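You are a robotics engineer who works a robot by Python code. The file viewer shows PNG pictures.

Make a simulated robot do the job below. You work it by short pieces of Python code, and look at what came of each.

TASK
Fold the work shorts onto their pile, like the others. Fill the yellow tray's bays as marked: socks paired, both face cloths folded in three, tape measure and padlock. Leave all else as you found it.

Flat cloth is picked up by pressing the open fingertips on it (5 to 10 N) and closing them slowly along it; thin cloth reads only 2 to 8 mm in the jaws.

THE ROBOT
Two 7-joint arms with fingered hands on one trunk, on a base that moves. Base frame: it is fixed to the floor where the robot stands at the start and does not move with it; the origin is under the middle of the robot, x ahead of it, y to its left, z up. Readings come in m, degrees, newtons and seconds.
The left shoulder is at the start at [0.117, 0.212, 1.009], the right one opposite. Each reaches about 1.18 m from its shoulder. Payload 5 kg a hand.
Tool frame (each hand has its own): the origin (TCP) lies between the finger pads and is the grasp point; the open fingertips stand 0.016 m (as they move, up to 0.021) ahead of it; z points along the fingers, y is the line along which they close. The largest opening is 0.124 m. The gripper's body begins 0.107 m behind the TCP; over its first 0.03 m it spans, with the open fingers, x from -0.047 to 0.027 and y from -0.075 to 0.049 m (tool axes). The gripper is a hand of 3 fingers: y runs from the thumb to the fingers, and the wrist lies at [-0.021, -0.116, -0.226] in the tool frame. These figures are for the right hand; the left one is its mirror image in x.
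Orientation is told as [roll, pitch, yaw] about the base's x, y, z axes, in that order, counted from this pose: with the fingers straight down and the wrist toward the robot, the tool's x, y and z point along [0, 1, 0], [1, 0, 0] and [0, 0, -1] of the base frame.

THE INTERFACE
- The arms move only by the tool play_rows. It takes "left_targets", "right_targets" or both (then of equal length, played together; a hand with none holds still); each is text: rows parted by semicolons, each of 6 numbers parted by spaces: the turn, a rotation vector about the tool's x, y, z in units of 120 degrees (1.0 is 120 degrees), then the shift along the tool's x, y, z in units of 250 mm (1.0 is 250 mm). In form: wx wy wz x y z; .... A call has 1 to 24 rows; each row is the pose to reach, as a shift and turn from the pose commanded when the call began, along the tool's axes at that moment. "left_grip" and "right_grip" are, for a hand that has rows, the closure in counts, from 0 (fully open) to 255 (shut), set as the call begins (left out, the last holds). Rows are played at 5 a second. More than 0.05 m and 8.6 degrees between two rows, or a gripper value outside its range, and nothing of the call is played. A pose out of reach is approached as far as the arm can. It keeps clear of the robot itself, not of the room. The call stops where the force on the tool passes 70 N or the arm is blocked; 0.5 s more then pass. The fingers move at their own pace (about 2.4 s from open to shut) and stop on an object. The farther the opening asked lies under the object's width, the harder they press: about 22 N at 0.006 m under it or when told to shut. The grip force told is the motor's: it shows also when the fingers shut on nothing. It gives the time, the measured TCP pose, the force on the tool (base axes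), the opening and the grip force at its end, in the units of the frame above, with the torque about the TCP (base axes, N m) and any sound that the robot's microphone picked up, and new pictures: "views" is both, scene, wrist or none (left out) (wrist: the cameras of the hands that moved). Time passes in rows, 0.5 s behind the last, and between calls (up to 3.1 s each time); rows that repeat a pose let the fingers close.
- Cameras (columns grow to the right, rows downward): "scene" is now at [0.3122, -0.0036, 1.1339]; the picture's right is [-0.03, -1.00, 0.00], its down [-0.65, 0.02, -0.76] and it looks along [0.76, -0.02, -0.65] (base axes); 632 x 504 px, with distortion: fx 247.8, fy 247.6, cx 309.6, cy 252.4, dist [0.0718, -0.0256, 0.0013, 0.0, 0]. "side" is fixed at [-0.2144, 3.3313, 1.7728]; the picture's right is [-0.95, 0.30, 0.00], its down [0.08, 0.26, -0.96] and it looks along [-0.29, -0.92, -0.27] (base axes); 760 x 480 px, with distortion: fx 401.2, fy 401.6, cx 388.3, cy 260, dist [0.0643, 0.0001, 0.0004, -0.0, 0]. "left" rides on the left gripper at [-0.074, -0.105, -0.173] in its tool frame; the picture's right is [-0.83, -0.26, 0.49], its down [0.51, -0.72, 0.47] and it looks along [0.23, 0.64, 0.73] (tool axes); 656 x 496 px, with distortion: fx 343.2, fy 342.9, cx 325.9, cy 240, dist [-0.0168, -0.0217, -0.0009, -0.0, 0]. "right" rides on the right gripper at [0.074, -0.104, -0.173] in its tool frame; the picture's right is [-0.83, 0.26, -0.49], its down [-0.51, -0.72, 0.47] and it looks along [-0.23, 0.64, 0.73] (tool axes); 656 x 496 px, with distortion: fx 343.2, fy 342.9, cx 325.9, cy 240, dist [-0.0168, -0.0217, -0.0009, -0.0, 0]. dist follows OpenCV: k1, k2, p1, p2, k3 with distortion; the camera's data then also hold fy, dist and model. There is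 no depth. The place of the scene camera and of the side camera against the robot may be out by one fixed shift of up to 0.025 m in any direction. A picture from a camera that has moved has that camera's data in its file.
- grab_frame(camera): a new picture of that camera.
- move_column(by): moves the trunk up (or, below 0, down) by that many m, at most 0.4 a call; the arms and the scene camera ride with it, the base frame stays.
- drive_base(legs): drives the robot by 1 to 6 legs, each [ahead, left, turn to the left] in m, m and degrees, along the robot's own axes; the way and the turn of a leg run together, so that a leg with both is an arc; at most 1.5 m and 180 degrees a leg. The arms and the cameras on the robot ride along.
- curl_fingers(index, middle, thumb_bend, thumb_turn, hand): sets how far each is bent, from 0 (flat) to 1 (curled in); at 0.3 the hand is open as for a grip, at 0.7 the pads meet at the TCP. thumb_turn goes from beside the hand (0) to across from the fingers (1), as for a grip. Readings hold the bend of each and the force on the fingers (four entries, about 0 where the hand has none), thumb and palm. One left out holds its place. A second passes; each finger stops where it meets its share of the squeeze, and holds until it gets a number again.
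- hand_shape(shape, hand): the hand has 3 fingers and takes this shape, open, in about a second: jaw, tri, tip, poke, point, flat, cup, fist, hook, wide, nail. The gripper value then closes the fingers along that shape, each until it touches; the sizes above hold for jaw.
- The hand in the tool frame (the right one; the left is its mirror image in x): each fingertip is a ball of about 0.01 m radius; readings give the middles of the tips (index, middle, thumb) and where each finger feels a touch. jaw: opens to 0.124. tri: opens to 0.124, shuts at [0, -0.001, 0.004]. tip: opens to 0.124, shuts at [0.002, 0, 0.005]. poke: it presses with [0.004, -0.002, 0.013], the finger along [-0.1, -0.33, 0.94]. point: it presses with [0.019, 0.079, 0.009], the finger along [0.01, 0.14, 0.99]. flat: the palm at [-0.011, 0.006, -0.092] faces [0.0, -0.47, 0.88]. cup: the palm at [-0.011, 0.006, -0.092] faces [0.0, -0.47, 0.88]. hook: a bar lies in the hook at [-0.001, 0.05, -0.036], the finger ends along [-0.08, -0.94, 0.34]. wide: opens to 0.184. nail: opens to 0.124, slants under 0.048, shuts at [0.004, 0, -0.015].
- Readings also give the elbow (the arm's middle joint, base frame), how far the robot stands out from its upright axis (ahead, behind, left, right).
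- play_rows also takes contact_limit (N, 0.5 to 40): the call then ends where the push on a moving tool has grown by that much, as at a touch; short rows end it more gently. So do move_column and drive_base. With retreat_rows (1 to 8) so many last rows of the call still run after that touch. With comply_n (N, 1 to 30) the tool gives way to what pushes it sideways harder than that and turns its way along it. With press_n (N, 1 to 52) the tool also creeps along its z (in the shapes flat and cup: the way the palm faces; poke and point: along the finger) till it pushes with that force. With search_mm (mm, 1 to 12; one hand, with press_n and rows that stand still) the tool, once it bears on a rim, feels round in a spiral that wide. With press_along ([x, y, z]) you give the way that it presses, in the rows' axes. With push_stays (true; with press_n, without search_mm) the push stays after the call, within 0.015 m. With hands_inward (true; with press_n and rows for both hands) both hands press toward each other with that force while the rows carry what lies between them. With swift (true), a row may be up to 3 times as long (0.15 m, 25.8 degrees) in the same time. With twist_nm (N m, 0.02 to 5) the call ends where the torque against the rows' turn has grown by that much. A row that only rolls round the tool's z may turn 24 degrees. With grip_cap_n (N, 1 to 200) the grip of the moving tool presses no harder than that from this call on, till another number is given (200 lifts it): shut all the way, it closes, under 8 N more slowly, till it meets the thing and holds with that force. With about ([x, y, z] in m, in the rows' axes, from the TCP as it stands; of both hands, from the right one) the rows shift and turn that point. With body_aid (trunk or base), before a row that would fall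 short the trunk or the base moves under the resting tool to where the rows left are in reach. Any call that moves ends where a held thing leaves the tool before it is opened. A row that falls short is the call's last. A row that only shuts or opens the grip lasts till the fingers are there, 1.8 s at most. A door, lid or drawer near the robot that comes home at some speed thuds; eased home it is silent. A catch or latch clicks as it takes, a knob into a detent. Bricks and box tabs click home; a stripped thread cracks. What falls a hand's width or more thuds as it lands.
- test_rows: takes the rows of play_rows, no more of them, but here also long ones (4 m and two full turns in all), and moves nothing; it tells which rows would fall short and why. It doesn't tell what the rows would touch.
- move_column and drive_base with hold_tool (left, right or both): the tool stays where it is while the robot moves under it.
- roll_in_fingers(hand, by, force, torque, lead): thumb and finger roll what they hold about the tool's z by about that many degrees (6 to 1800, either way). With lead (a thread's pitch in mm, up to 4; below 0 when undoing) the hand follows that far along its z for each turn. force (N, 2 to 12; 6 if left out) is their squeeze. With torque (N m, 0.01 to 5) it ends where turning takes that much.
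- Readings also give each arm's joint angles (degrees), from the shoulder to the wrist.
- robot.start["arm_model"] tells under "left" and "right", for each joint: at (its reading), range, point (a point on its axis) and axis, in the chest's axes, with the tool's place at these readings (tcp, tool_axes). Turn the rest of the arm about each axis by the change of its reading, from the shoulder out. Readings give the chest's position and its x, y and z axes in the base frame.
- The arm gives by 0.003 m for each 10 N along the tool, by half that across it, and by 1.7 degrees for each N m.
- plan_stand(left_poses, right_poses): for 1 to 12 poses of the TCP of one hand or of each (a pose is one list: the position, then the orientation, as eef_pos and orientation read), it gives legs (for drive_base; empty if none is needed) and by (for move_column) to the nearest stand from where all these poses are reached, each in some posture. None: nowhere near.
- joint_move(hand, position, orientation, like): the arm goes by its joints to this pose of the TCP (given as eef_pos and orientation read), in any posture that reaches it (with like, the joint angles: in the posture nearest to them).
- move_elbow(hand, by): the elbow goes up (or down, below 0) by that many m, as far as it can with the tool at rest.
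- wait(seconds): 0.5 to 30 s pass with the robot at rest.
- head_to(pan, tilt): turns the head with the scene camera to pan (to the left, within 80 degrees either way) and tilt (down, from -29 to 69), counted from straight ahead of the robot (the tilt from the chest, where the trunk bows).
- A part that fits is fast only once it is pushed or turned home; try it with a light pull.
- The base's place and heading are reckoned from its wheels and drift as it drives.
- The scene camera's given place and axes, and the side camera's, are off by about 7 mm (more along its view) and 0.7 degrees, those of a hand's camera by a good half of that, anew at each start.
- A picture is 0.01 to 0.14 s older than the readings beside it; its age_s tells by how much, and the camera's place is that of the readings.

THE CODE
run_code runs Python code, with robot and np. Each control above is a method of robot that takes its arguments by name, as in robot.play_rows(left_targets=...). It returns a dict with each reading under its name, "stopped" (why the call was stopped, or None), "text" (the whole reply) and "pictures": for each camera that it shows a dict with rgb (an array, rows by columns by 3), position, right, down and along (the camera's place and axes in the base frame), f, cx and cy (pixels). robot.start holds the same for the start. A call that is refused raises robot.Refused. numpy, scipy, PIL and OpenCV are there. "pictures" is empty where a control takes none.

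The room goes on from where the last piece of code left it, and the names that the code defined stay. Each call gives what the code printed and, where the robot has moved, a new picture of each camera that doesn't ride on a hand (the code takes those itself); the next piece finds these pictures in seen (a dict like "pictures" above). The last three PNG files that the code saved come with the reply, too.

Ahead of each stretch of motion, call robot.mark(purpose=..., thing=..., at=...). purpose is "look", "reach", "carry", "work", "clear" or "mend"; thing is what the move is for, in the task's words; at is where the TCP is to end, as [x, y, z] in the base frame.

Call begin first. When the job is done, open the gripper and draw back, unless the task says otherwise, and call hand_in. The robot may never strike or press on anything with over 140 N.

Request:
begin()

```text
The code runs in /workdir/runs/start0.
clock: 0.0
left_eef_pos: [0.6416, 0.2949, 1.0175]
left_orientation: [0.3, -0.3, 0.0]
left_contact_force: [0.0, 0.0, 0.0]
left_ft_torque: [0.0, 0.0, 0.0]
left_width: 0.1238
left_finger_force: 0.1
left_shape: jaw
left_bend: [0.3, 0.3, 0.3, 0.97]
left_finger forces: [0.0, 0.0, 0.0, 0.0, 0.0, 0.0]
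left_fingertips: [[-0.0091, 0.0701, 0.0042], [0.0161, 0.0714, 0.0052], [-0.0002, -0.072, 0.002]]
left_joint angles: [106.2, 54.5, -23.8, 126.4, 69.2, -115.4, 47.7]
left_elbow: [0.3961, 0.593, 0.922]
right_eef_pos: [0.6251, -0.3014, 0.9934]
right_orientation: [0.4, -0.3, 0.0]
right_contact_force: [0.0, 0.0, 0.0]
right_ft_torque: [0.0, 0.0, 0.0]
right_width: 0.1238
right_finger_force: 0.0
right_shape: jaw
right_bend: [0.3, 0.3, 0.3, 0.97]
right_finger forces: [0.0, 0.0, 0.1, 0.0, 0.0, 0.0]
right_fingertips: [[0.0084, 0.0704, 0.0048], [-0.0166, 0.0722, 0.0046], [0.0001, -0.0722, 0.0014]]
right_joint angles: [104.7, 61.8, -26.7, 129.7, -107.2, 108.1, -129.7]
right_elbow: [0.349, -0.6261, 0.9351]
trunk travel left (down, up): [-0.2, 0.363]
robot x, y, heading: [0.0007, 0.0007, -0.1]
stands out: [0.74, 0.3, 0.69, 0.72]
chest position: [0.1021, 0.0002, 1.0223]
chest axes: [[0.766, 0.0, -0.6429], [0.0, 1.0, 0.0], [0.6429, 0.0, 0.766]]
head pan, tilt: [-1.9, 40.5]
at 0 s; pictures: scene, side
```

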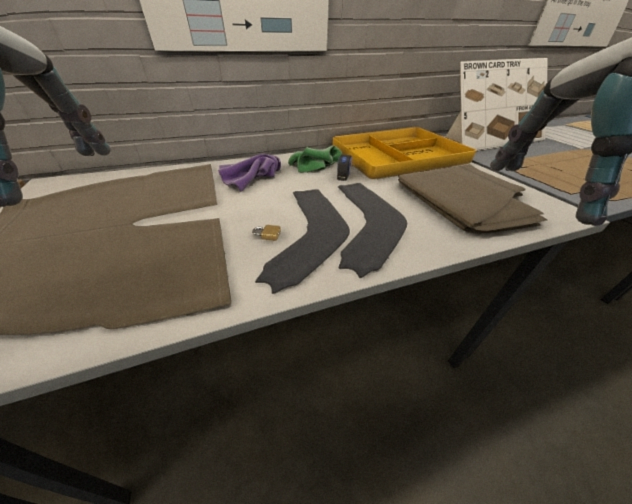

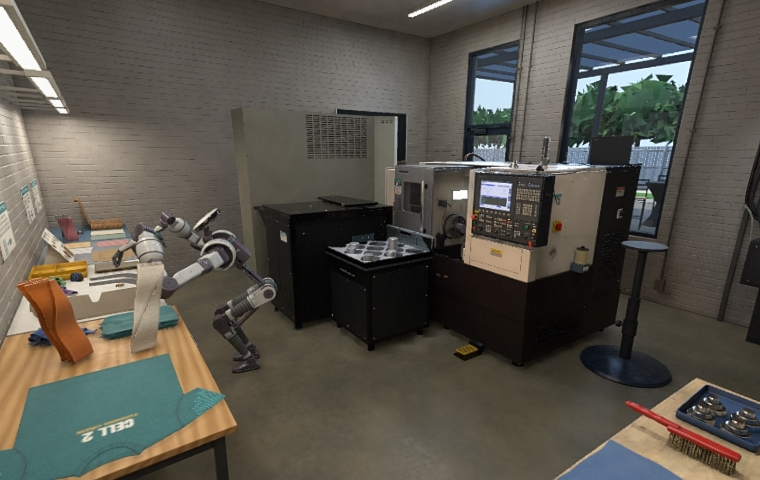

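```python
from PIL import Image
import cv2, json
def save(p,name,scale=2,crop=None):
    im=p['rgb'] if isinstance(p,dict) else p
    im=Image.fromarray(np.asarray(im).astype(np.uint8))
    if crop: im=im.crop(crop)
    im=im.resize((int(im.width*scale),int(im.height*scale)),Image.LANCZOS)
    im.save(name)
print(robot.start.keys())
print({k:(v if k!='rgb' else v.shape) for k,v in robot.start['pictures']['scene'].items()})
print(robot.start['arm_model'])
L=robot.grab_frame(camera='left'); R=robot.grab_frame(camera='right')
print(L.keys()); print(L['text'])
save(robot.start['pictures']['scene'],'s.png',2.5)
save(L['pictures']['left'],'l.png',2); save(R['pictures']['right'],'r.png',2)
print([x for x in dir(robot) if not x.startswith('_')])
```

```text
dict_keys(['stopped', 'text', 'clock', 'left_eef_pos', 'left_orientation', 'left_contact_force', 'left_ft_torque', 'left_width', 'left_finger_force', 'left_shape', 'left_bend', 'left_finger forces', 'left_fingertips', 'left_joint angles', 'left_elbow', 'right_eef_pos', 'right_orientation', 'right_contact_force', 'right_ft_torque', 'right_width', 'right_finger_force', 'right_shape', 'right_bend', 'right_finger forces', 'right_fingertips', 'right_joint angles', 'right_elbow', 'trunk travel left (down, up)', 'robot x, y, heading', 'stands out', 'chest position', 'chest axes', 'head pan, tilt', 'pictures', 'arm_model'])
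{'position': array([ 0.3122, -0.0036,  1.1339]), 'right': array([-0.0324, -0.9995,  0.    ]), 'down': array([-0.6485,  0.021 , -0.7609]), 'along': array([ 0.7605, -0.0246, -0.6489]), 'f': 247.8, 'cx': 309.6, 'cy': 252.4, 'fy': 247.6, 'dist': array([ 0.0718, -0.0256,  0.0013,  0.    ,  0.    ]), 'model': 'radial', 'age_s': 0.101, 'rgb': (504, 632, 3)}
{'left': {'at': [106.2, 54.52, -23.82, 126.39, 69.19, -115.39, 47.65], 'range': [[-66.0, 170.0], [-23.0, 147.0], [-147.0, 147.0], [2.0, 144.0], [-164.0, 164.0], [-115.0, 115.0], [-172.0, 172.0]], 'point': [[0.02, 0.1279, 0.0], [0.02, 0.2117, 0.0], [0.1, 0.3286, 0.0232], [0.2889, 0.5929, 0.1123], [0.2664, 0.5165, 0.2345], [0.1818, 0.3147, 0.4401], [0.2354, 0.315, 0.4281]], 'axis': [[0.0, -1.0, 0.0], [-0.2789, 0.0, 0.9603], [-0.5574, -0.8143, -0.1619], [0.828, -0.531, -0.1801], [0.2819, 0.6718, -0.685], [-0.159, -0.6714, -0.7239], [-0.9757, -0.0053, 0.2193]], 'slides': [False, False, False, False, False, False, False], 'tcp': [0.4161, 0.2949, 0.3431], 'tool_axes': [[-0.0045, 1.0, 0.0042], [0.7623, 0.0008, 0.6472], [0.6472, 0.0061, -0.7623]]}, 'right': {'at': [104.7, 61.78, -26.73, 129.68, -107.25, 108.06, -129.73], 'range': [[-66.0, 170.0], [-23.0, 147.0], [-147.0, 147.0], [2.0, 144.0], [-164.0, 164.0], [-115.0, 115.0], [-172.0, 172.0]], 'point': [[0.02, -0.128, 0.0], [0.02, -0.2117, 0.0], [0.0857, -0.3382, 0.0172], [0.2445, -0.6256, 0.092], [0.2365, -0.5424, 0.2115], [0.185, -0.3243, 0.4114], [0.2387, -0.324, 0.3993]], 'axis': [[0.0, -1.0, 0.0], [0.2537, 0.0, -0.9673], [0.4575, -0.8811, 0.12], [-0.8753, -0.4224, 0.2355], [-0.1714, 0.7263, 0.6656], [-0.1723, 0.6431, -0.7461], [0.9754, 0.0055, -0.2205]], 'slides': [False, False, False, False, False, False, False], 'tcp': [0.419, -0.3014, 0.3143], 'tool_axes': [[-0.0042, 1.0, 0.0063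], [0.7631, -0.0009, 0.6462], [0.6462, 0.0075, -0.7631]]}}
dict_keys(['stopped', 'text', 'taken', 'pictures'])
taken
['Refused', 'start']
at 0 s; pictures: s.png, l.png, r.png
```

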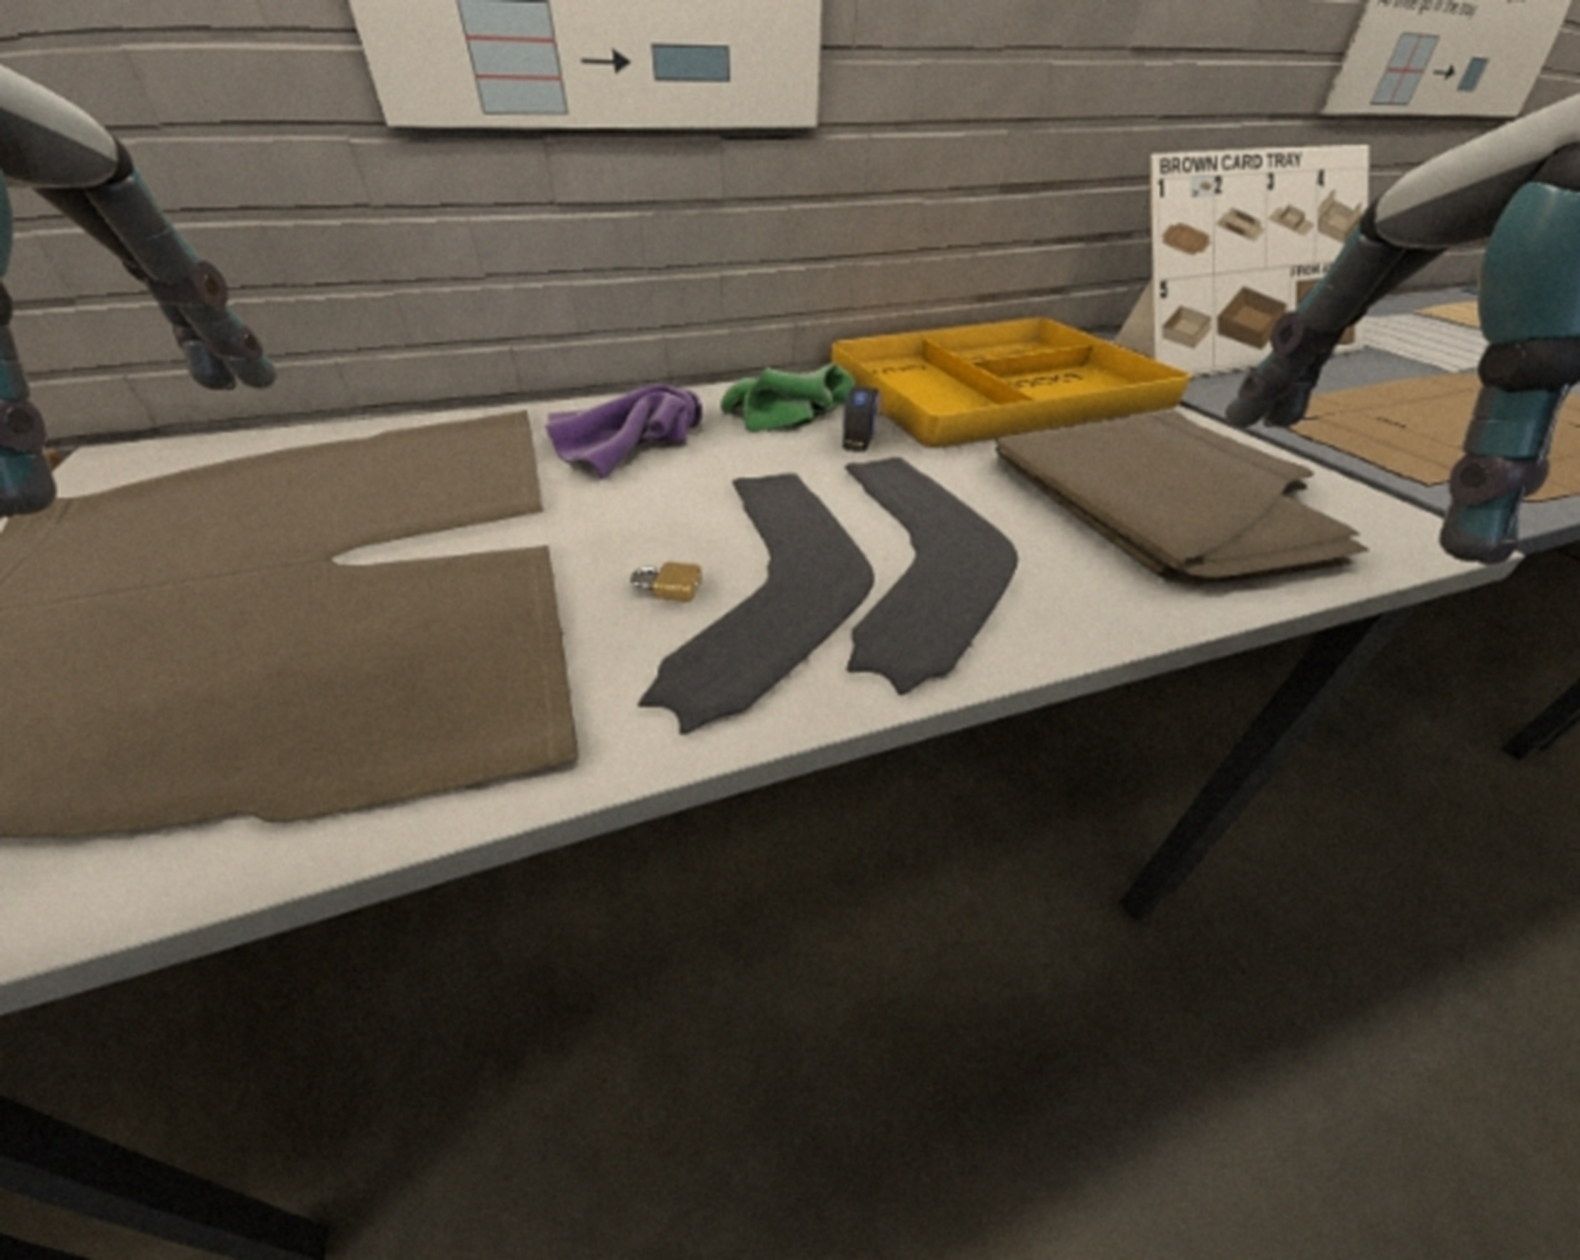

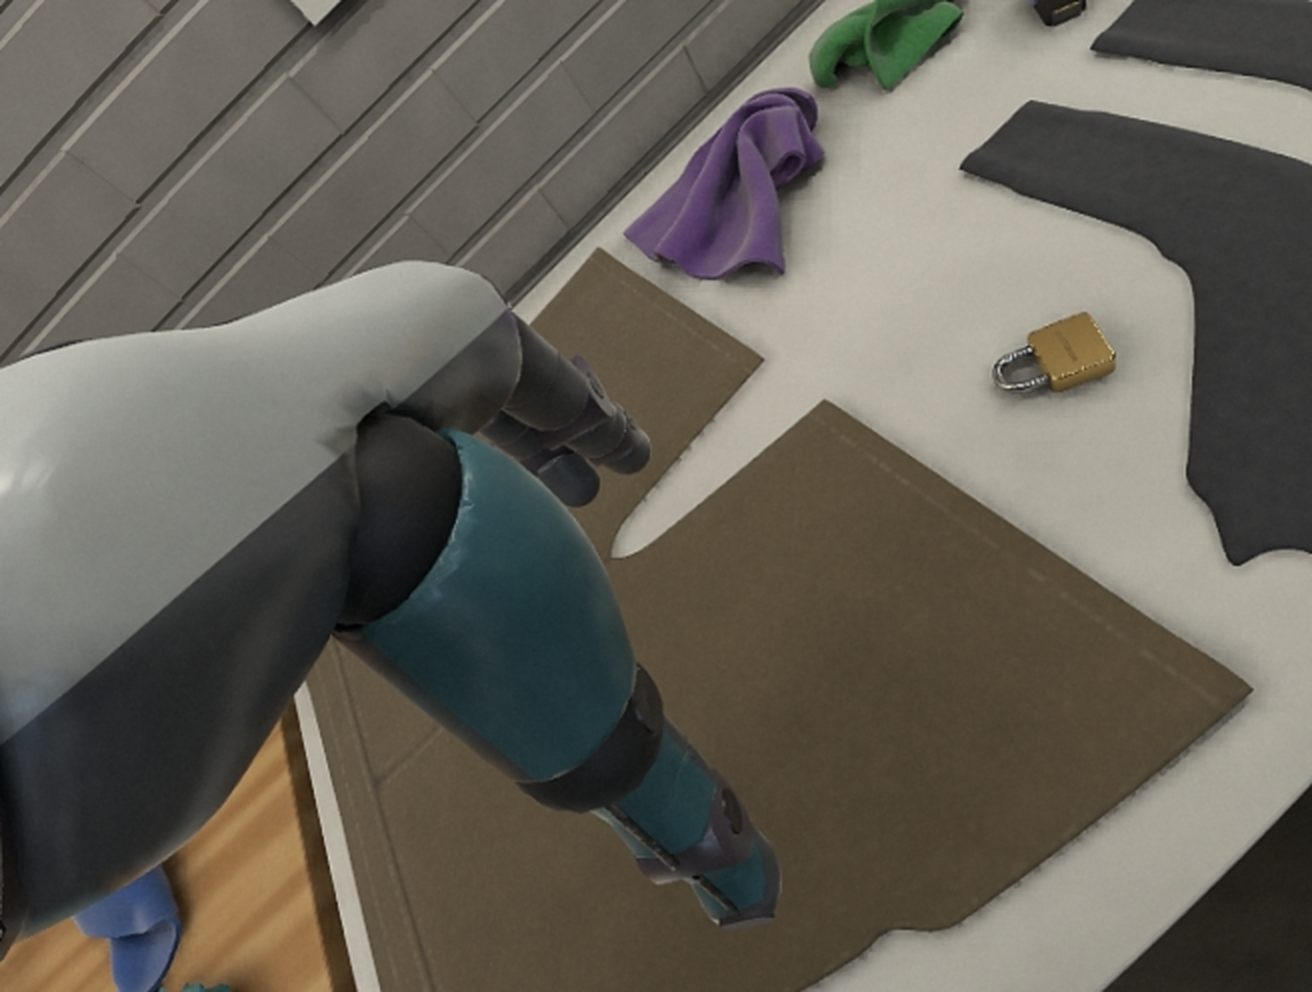

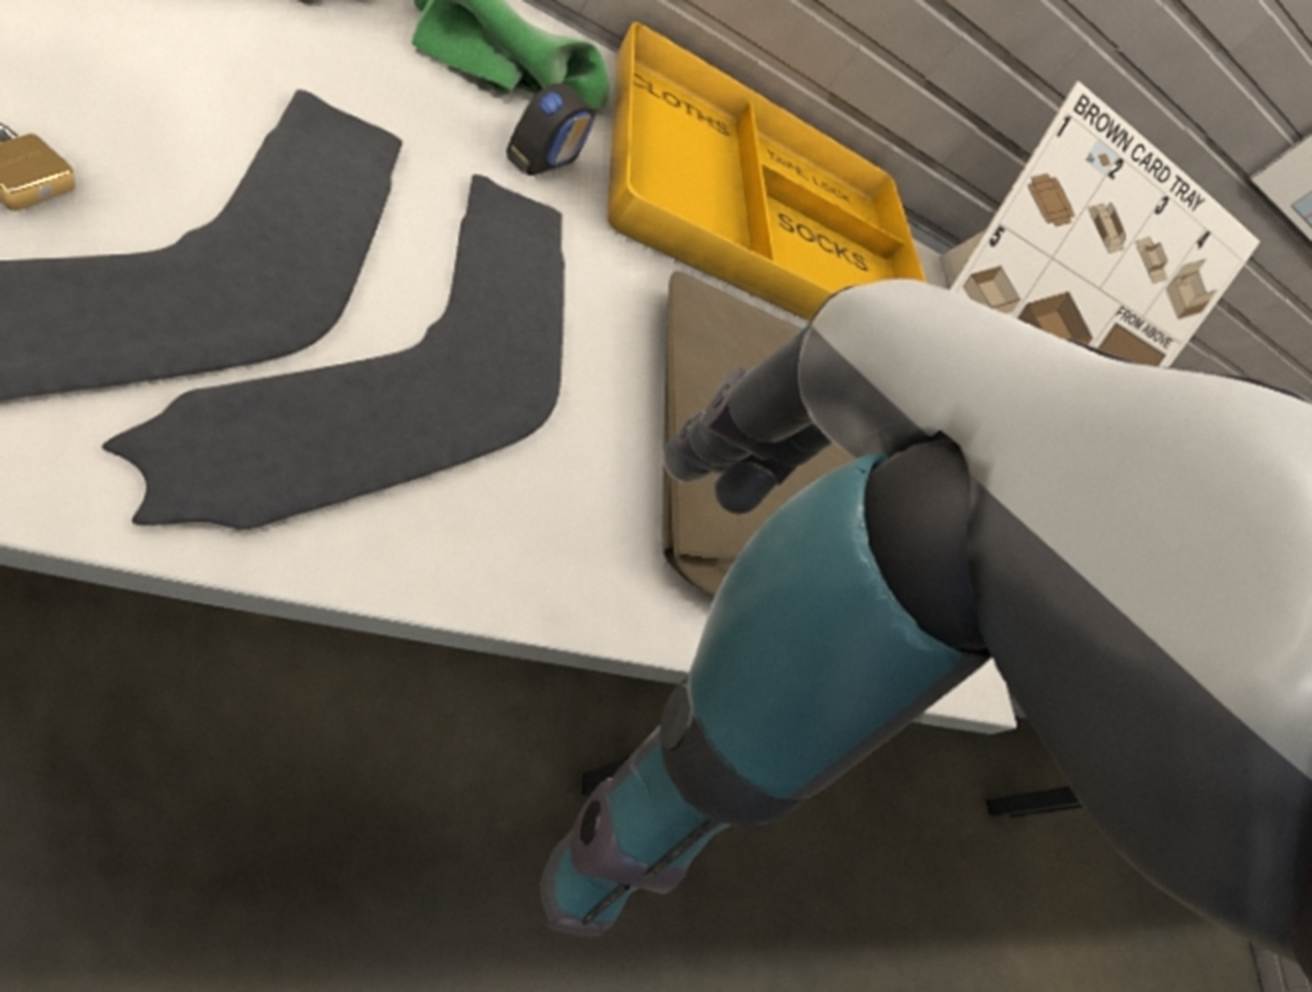

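```python
S0=robot.start['pictures']['scene']; L0=L['pictures']['left']; R0=R['pictures']['right']
robot.mark(purpose="look",thing="folding poster on the wall",at=[0.64,0.29,1.02])
r=robot.head_to(pan=10,tilt=5)
S1=r['pictures']['scene']; print(r['text'])
save(S1,'s.png',2.5)
save(robot.start['pictures']['side'],'side.png',5,(0,170,300,400))
```

```text
clock: 1.4
left_eef_pos: [0.6416, 0.2949, 1.0175]
left_orientation: [0.4, -0.3, 0.0]
left_contact_force: [0.0, 0.1, -0.1]
left_ft_torque: [-0.01, -0.01, -0.01]
left_width: 0.1238
left_finger_force: 0.0
left_shape: jaw
left_bend: [0.3, 0.3, 0.3, 0.97]
left_finger forces: [0.0, 0.0, 0.0, 0.1, 0.0, 0.0]
left_fingertips: [[-0.0091, 0.0701, 0.0042], [0.0161, 0.0714, 0.0052], [-0.0002, -0.072, 0.002]]
left_joint angles: [106.2, 54.5, -23.8, 126.4, 69.2, -115.4, 47.7]
left_elbow: [0.3961, 0.593, 0.922]
right_eef_pos: [0.6251, -0.3014, 0.9934]
right_orientation: [0.4, -0.2, 0.0]
right_contact_force: [0.1, 0.0, -0.1]
right_ft_torque: [0.0, 0.0, 0.0]
right_width: 0.1238
right_finger_force: 0.0
right_shape: jaw
right_bend: [0.3, 0.3, 0.3, 0.97]
right_finger forces: [0.0, 0.0, 0.0, 0.1, 0.0, 0.0]
right_fingertips: [[0.0084, 0.0704, 0.0048], [-0.0166, 0.0722, 0.0046], [0.0001, -0.0722, 0.0014]]
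right_joint angles: [104.7, 61.8, -26.7, 129.7, -107.2, 108.1, -129.7]
right_elbow: [0.349, -0.626, 0.9361]
trunk travel left (down, up): [-0.2, 0.363]
robot x, y, heading: [0.0007, 0.0007, -0.1]
stands out: [0.74, 0.3, 0.69, 0.72]
chest position: [0.1021, 0.0002, 1.0223]
chest axes: [[0.766, 0.0, -0.6429], [0.0, 1.0, 0.0], [0.6429, 0.0, 0.766]]
head pan, tilt: [9.9, 5.0]
at 1 s; pictures: scene, side, s.png, side.png
```

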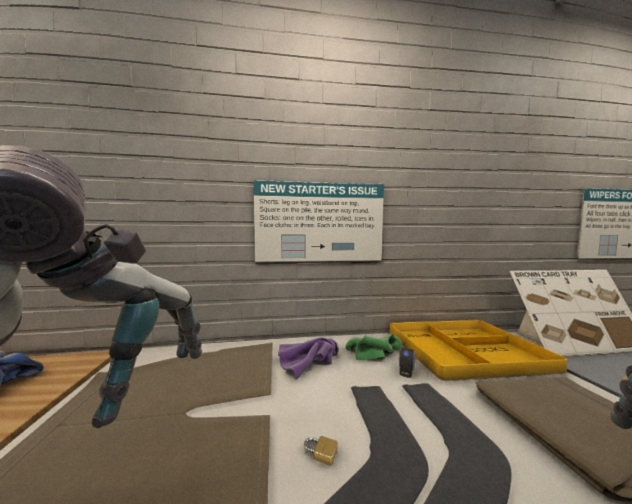

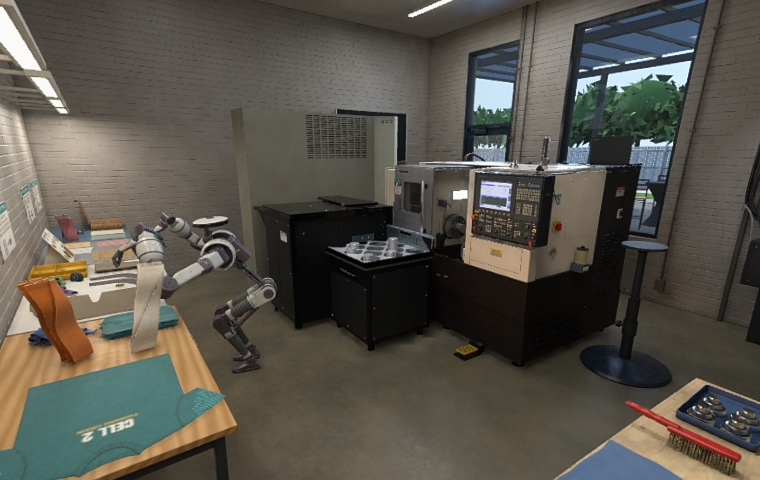

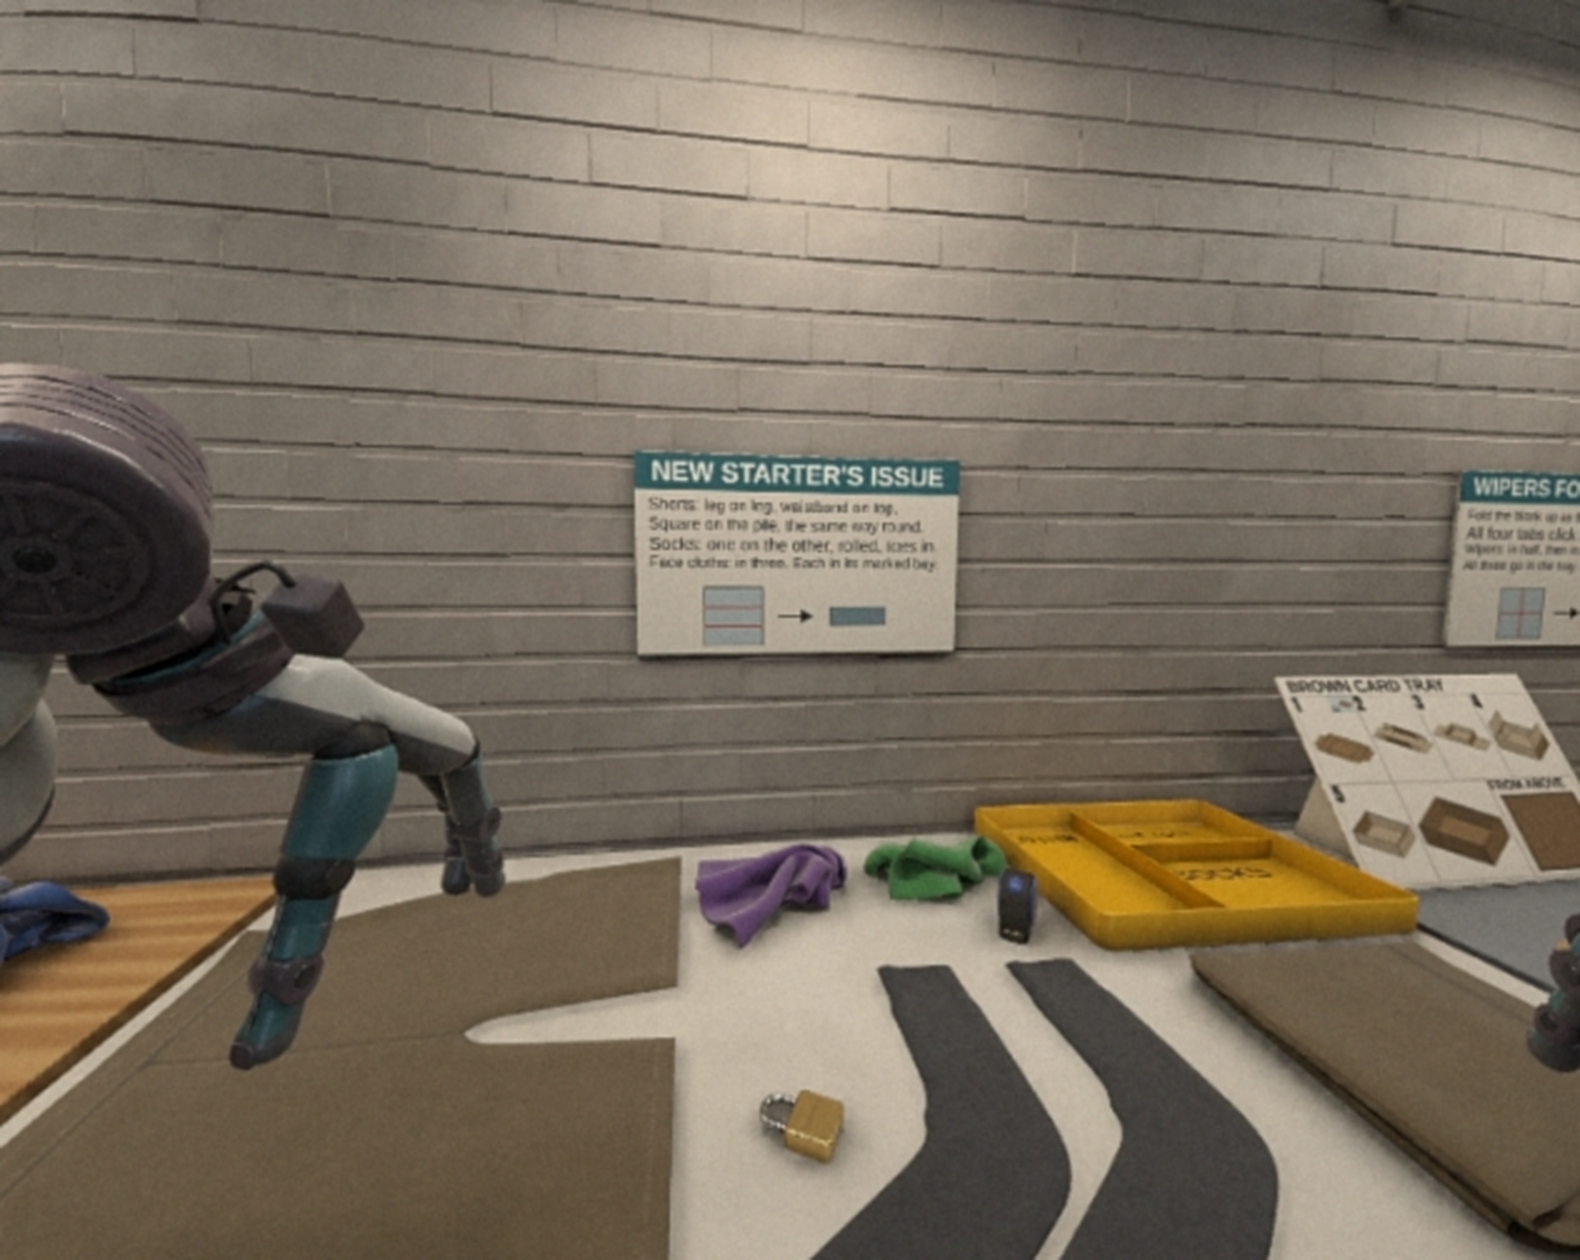

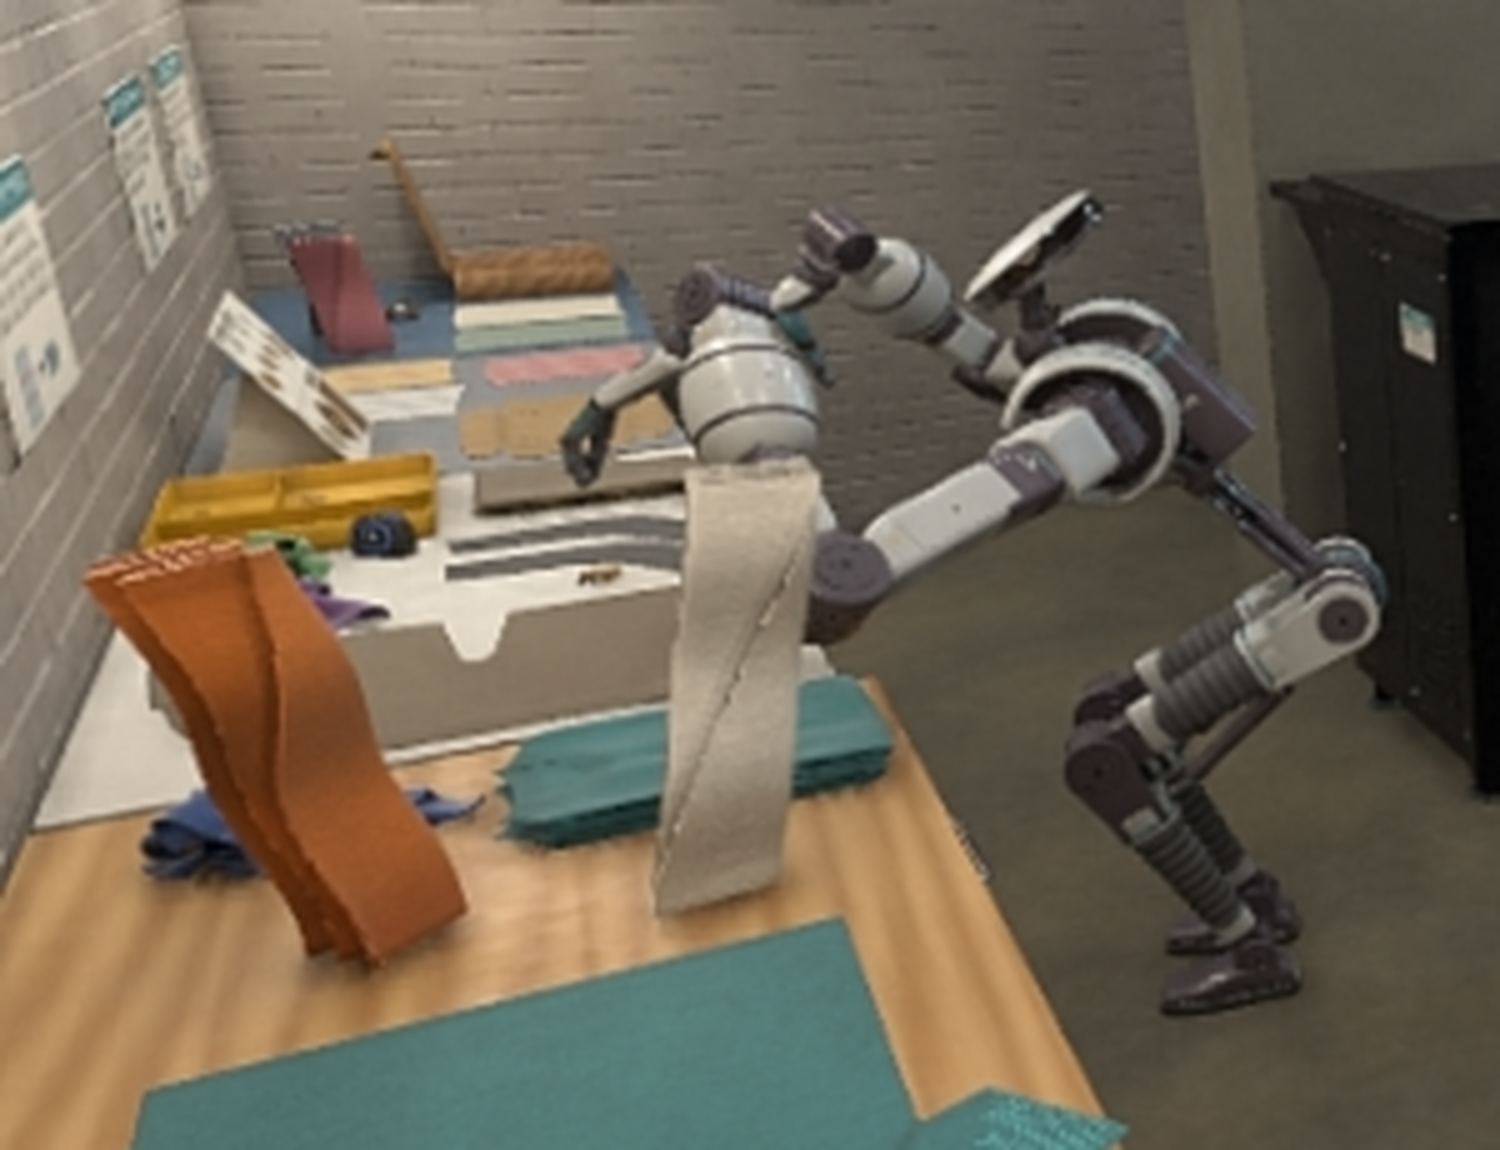

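```python
def stack(cam,n=8):
    ps=[robot.grab_frame(camera=cam)['pictures'][cam] for i in range(n)]
    p=dict(ps[-1]); p['rgb']=np.mean([q['rgb'].astype(float) for q in ps],0).round().astype(np.uint8)
    return p
S1=stack('scene',10)
save(S1,'s.png',10,(245,175,395,270))
L0=stack('left');R0=stack('right')
print({k:v for k,v in S1.items() if k!='rgb'})
print({k:v for k,v in L0.items() if k!='rgb'})
print({k:v for k,v in R0.items() if k!='rgb'})
save(S0,'s2.png',8,(385,150,565,250))
```

```text
{'position': array([0.3253, 0.0215, 1.2089]), 'right': array([ 0.1728, -0.985 ,  0.    ]), 'down': array([-0.0863, -0.0151, -0.9962]), 'along': array([ 0.9812,  0.1721, -0.0876]), 'f': 247.8, 'cx': 309.6, 'cy': 252.4, 'fy': 247.6, 'dist': array([ 0.0718, -0.0256,  0.0013,  0.    ,  0.    ]), 'model': 'radial', 'age_s': 0.105}
{'position': array([0.5368, 0.2207, 1.1903]), 'right': array([-0.2589, -0.8275, -0.4983]), 'down': array([-0.7194,  0.5094, -0.4723]), 'along': array([ 0.6446,  0.2361, -0.7271]), 'f': 343.2, 'cx': 325.9, 'cy': 240.0, 'fy': 342.9, 'dist': array([-0.0168, -0.0217, -0.0009, -0.    ,  0.    ]), 'model': 'radial', 'age_s': 0.104}
{'position': array([ 0.5197, -0.2282,  1.1664]), 'right': array([ 0.2589, -0.8338,  0.4876]), 'down': array([-0.7203, -0.5031, -0.4776]), 'along': array([ 0.6436, -0.2275, -0.7308]), 'f': 343.2, 'cx': 325.9, 'cy': 240.0, 'fy': 342.9, 'dist': array([-0.0168, -0.0217, -0.0009, -0.    ,  0.    ]), 'model': 'radial', 'age_s': 0.105}
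at 1 s; pictures: s.png, s2.png
```

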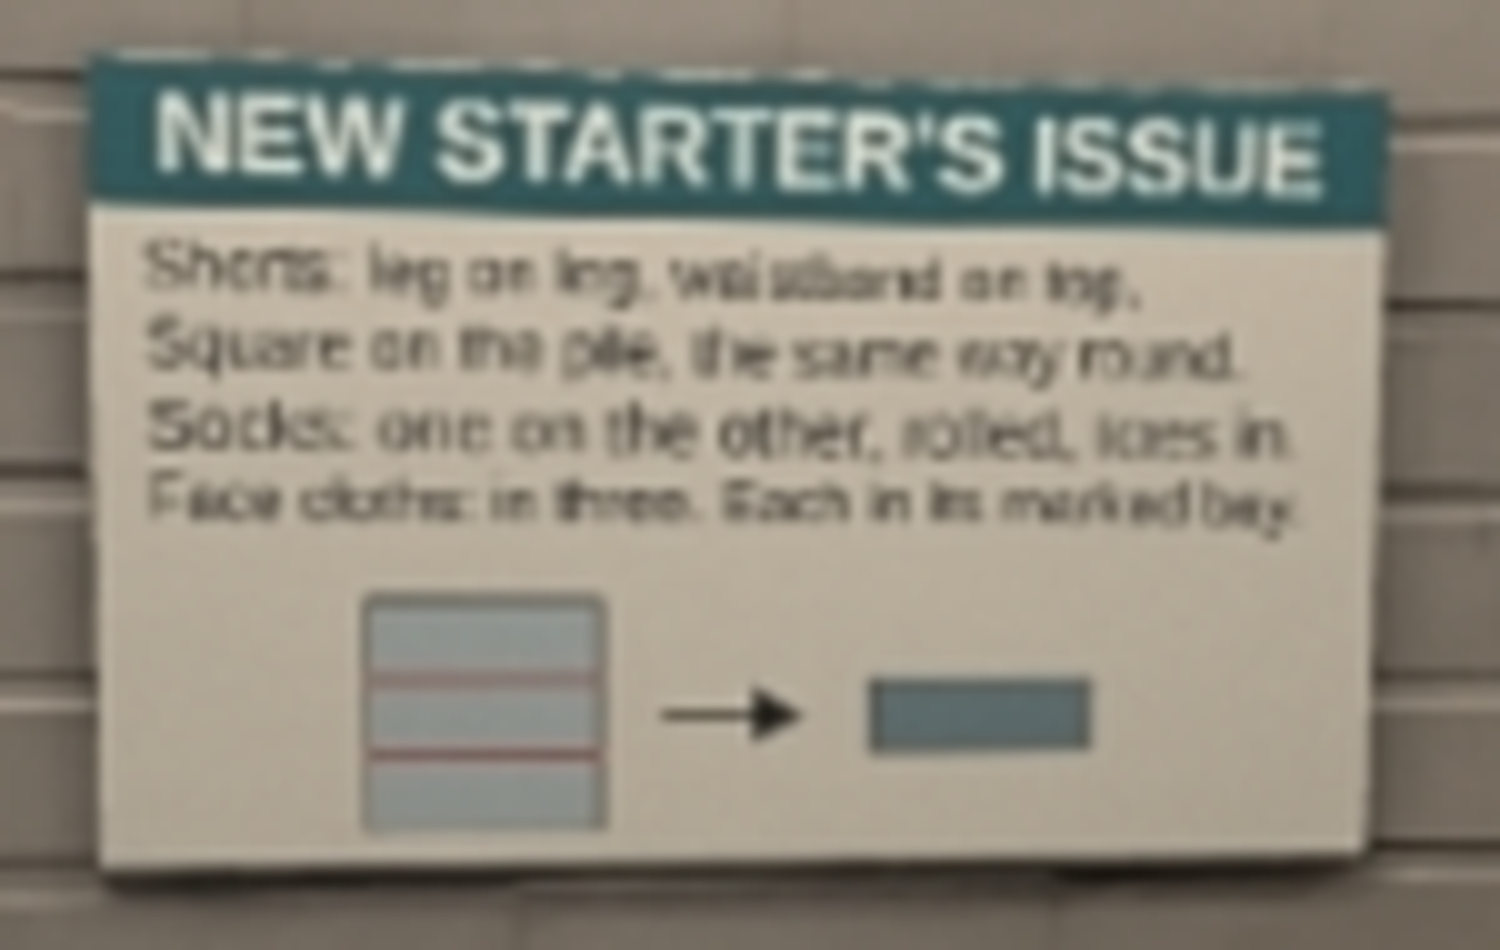

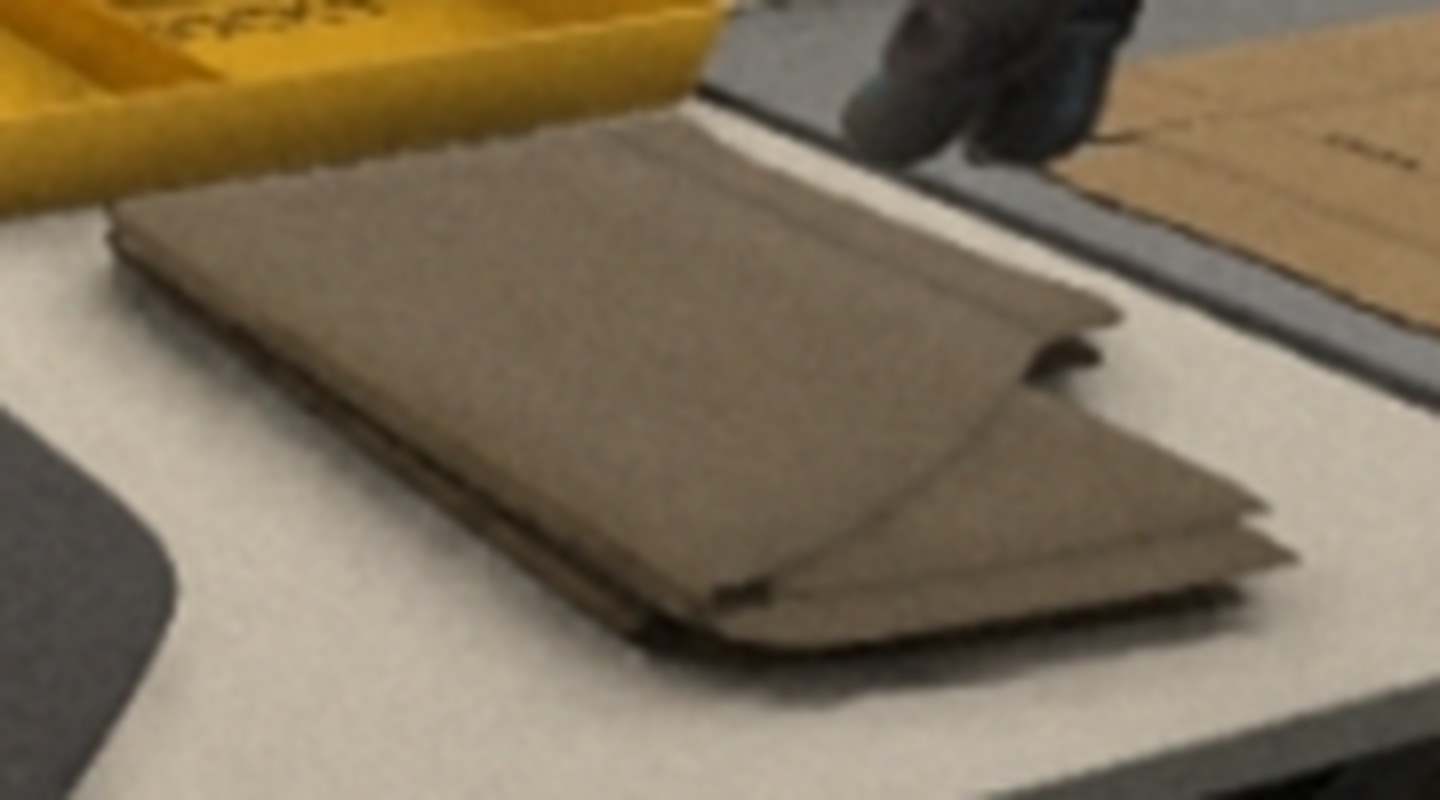

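```python
def Kof(p): return np.array([[p['f'],0,p['cx']],[0,p.get('fy',p['f']),p['cy']],[0,0,1.]])
def Rof(p): return np.array([p['right'],p['down'],p['along']])
def ray(p,uv):
    n=cv2.undistortPointsIter(np.array(uv,float).reshape(1,1,2),Kof(p),np.array(p['dist'],float),None,None,(3,100,1e-9))[0,0]
    d=Rof(p).T@np.array([n[0],n[1],1]); return np.array(p['position']),d/np.linalg.norm(d)
def onz(p,uv,z):
    o,d=ray(p,uv); return o+d*(z-o[2])/d[2]
def tri(*obs):
    A=np.zeros((3,3));b=np.zeros(3);rs=[]
    for p,uv in obs:
        o,d=ray(p,uv);M=np.eye(3)-np.outer(d,d);A+=M;b+=M@o;rs.append((o,M))
    x=np.linalg.solve(A,b); return x,[round(float(np.linalg.norm(M@(x-o))),4) for o,M in rs]
def proj(p,X):
    X=np.asarray(X,float).reshape(-1,3); c=(X-p['position'])@Rof(p).T
    z=np.maximum(c[:,2],1e-3); x=c[:,0]/z;y=c[:,1]/z; r2=x*x+y*y; k1,k2,p1,p2,k3=p['dist']
    g=1+k1*r2+k2*r2**2+k3*r2**3
    xd=x*g+2*p1*x*y+p2*(r2+2*x*x); yd=y*g+p1*(r2+2*y*y)+2*p2*x*y
    uv=np.stack([p['f']*xd+p['cx'],p.get('fy',p['f'])*yd+p['cy']],1)
    uv[(c[:,2]<0.01)|(r2>3.3)]=-1e4
    return uv
np.set_printoptions(precision=4,suppress=True,linewidth=160)
def u(x,y,s): return ((x+.5)/s-.5,(y+.5)/s-.5)
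for n,o in dict(
 hem_near=[(S0,u(577,764,2.5)),(L0,u(1252,689,2))],
 hem_in=[(S0,u(548,546,2.5)),(L0,u(826,400,2)),(S1,u(675,1038,2.5))],
 hem2_in=[(S0,u(541,511,2.5)),(L0,u(764,359,2)),(S1,u(677,985,2.5))],
 hem2_out=[(S0,u(527,411,2.5)),(L0,u(599,247,2)),(S1,u(681,856,2.5))],
 cuff1=[(S0,u(733,480,2.5)),(L0,u(961,167,2)),(R0,u(299,90,2))],
 cuff1b=[(S0,u(796,474,2.5)),(L0,u(1030,100,2)),(R0,u(402,141,2))],
 cuff2=[(S0,u(846,466,2.5)),(L0,u(1091,47,2)),(R0,u(476,175,2))],
 toe2=[(S0,u(847,668,2.5)),(R0,u(103,446,2))],
 toe2b=[(S0,u(901,694,2.5)),(R0,u(133,521,2))],
 trayFL=[(S0,u(833,343,2.5)),(R0,u(636,23,2)),(S1,u(976,808,2.5))],
 ).items(): print(n,*tri(*o))
```

```text
hem_near [0.5879 0.1189 0.7886] [0.0061, 0.0061]
hem_in [0.8646 0.2082 0.7846] [0.0028, 0.0085, 0.0075]
hem2_in [0.9324 0.2307 0.7871] [0.0033, 0.0084, 0.0073]
hem2_out [1.2072 0.3179 0.793 ] [0.0013, 0.0083, 0.0075]
cuff1 [0.9886 0.0245 0.801 ] [0.0064, 0.0023, 0.005]
cuff1b [ 1.014  -0.0506  0.796 ] [0.0075, 0.0038, 0.0047]
cuff2 [ 1.0251 -0.1113  0.7995] [0.0074, 0.0025, 0.0056]
toe2 [ 0.6741 -0.0699  0.7911] [0.0056, 0.0056]
toe2b [ 0.6461 -0.1067  0.7909] [0.0074, 0.0074]
trayFL [ 1.3667 -0.1297  0.8387] [0.0027, 0.0099, 0.0073]
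at 1 s; pictures: none, as the robot has not moved
```

```python
ZT=0.785
a=onz(S0,u(0,985,2.5),ZT); b=onz(S0,u(1518,556,2.5),ZT); print(a,b,np.degrees(np.arctan2(*(a-b)[[1,0]]))-90)
a2=onz(R0,u(0,546,2),ZT); b2=onz(R0,u(1016,726,2),ZT); print(a2,b2,np.degrees(np.arctan2(*(a2-b2)[[1,0]]))-90)
TH=np.radians(17.0)
def T2B(t):  # table coords (a=ahead,b=left,z) -> base
    t=np.asarray(t,float); c,s=np.cos(TH),np.sin(TH); o=t.copy()
    o[...,0]=c*t[...,0]-s*t[...,1]; o[...,1]=s*t[...,0]+c*t[...,1]; return o
def B2T(t):
    t=np.asarray(t,float); c,s=np.cos(TH),np.sin(TH); o=t.copy()
    o[...,0]=c*t[...,0]+s*t[...,1]; o[...,1]=-s*t[...,0]+c*t[...,1]; return o
def plan(p,name=None,ar=(0.45,1.40),br=(-0.95,0.65),z=None,res=1000,grid=0.1,gain=1.0,pts=None):
    z=ZT if z is None else z
    H=int((ar[1]-ar[0])*res);W=int((br[1]-br[0])*res)
    A,B=np.meshgrid(ar[1]-np.arange(H)/res,br[1]-np.arange(W)/res,indexing='ij')
    X=T2B(np.stack([A,B,np.full_like(A,z)],-1))
    uv=proj(p,X).reshape(H,W,2).astype(np.float32)
    im=cv2.remap(np.ascontiguousarray(p['rgb']),uv[...,0],uv[...,1],cv2.INTER_CUBIC)
    im=np.clip(im.astype(float)*gain,0,255).astype(np.uint8)
    if grid:
        ov=im.copy()
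        for a in np.arange(np.ceil(ar[0]/grid)*grid,ar[1],grid):
            y=int(round((ar[1]-a)*res)); cv2.line(ov,(0,y),(W,y),(0,255,255),1); 
        for b in np.arange(np.ceil(br[0]/grid)*grid,br[1],grid):
            x=int(round((br[1]-b)*res)); cv2.line(ov,(x,0),(x,H),(0,255,255),1); 
        im=cv2.addWeighted(ov,0.3,im,0.7,0)
        for a in np.arange(np.ceil(ar[0]/grid)*grid,ar[1],grid):
            y=int(round((ar[1]-a)*res)); cv2.putText(im,f'{a:.2f}',(2,y-2),0,0.45,(255,0,0),1)
        for b in np.arange(np.ceil(br[0]/grid)*grid,br[1],grid):
            x=int(round((br[1]-b)*res)); cv2.putText(im,f'{b:.2f}',(x+2,12),0,0.45,(255,0,0),1)
    if pts is not None:
        for q in pts: cv2.circle(im,(int(round((br[1]-q[1])*res)),int(round((ar[1]-q[0])*res))),4,(255,0,0),-1)
    if name: Image.fromarray(im).save(name)
    return im
plan(S0,'p1.png');plan(L0,'p2.png');plan(R0,'p3.png')
```

```text
[0.4594 0.3838 0.785 ] [ 0.8116 -0.7335  0.785 ] 17.497350696556325
[ 0.6153 -0.0631  0.785 ] [ 0.8291 -0.7368  0.785 ] 17.610037495125937
at 1 s; pictures: p1.png, p2.png, p3.png
```

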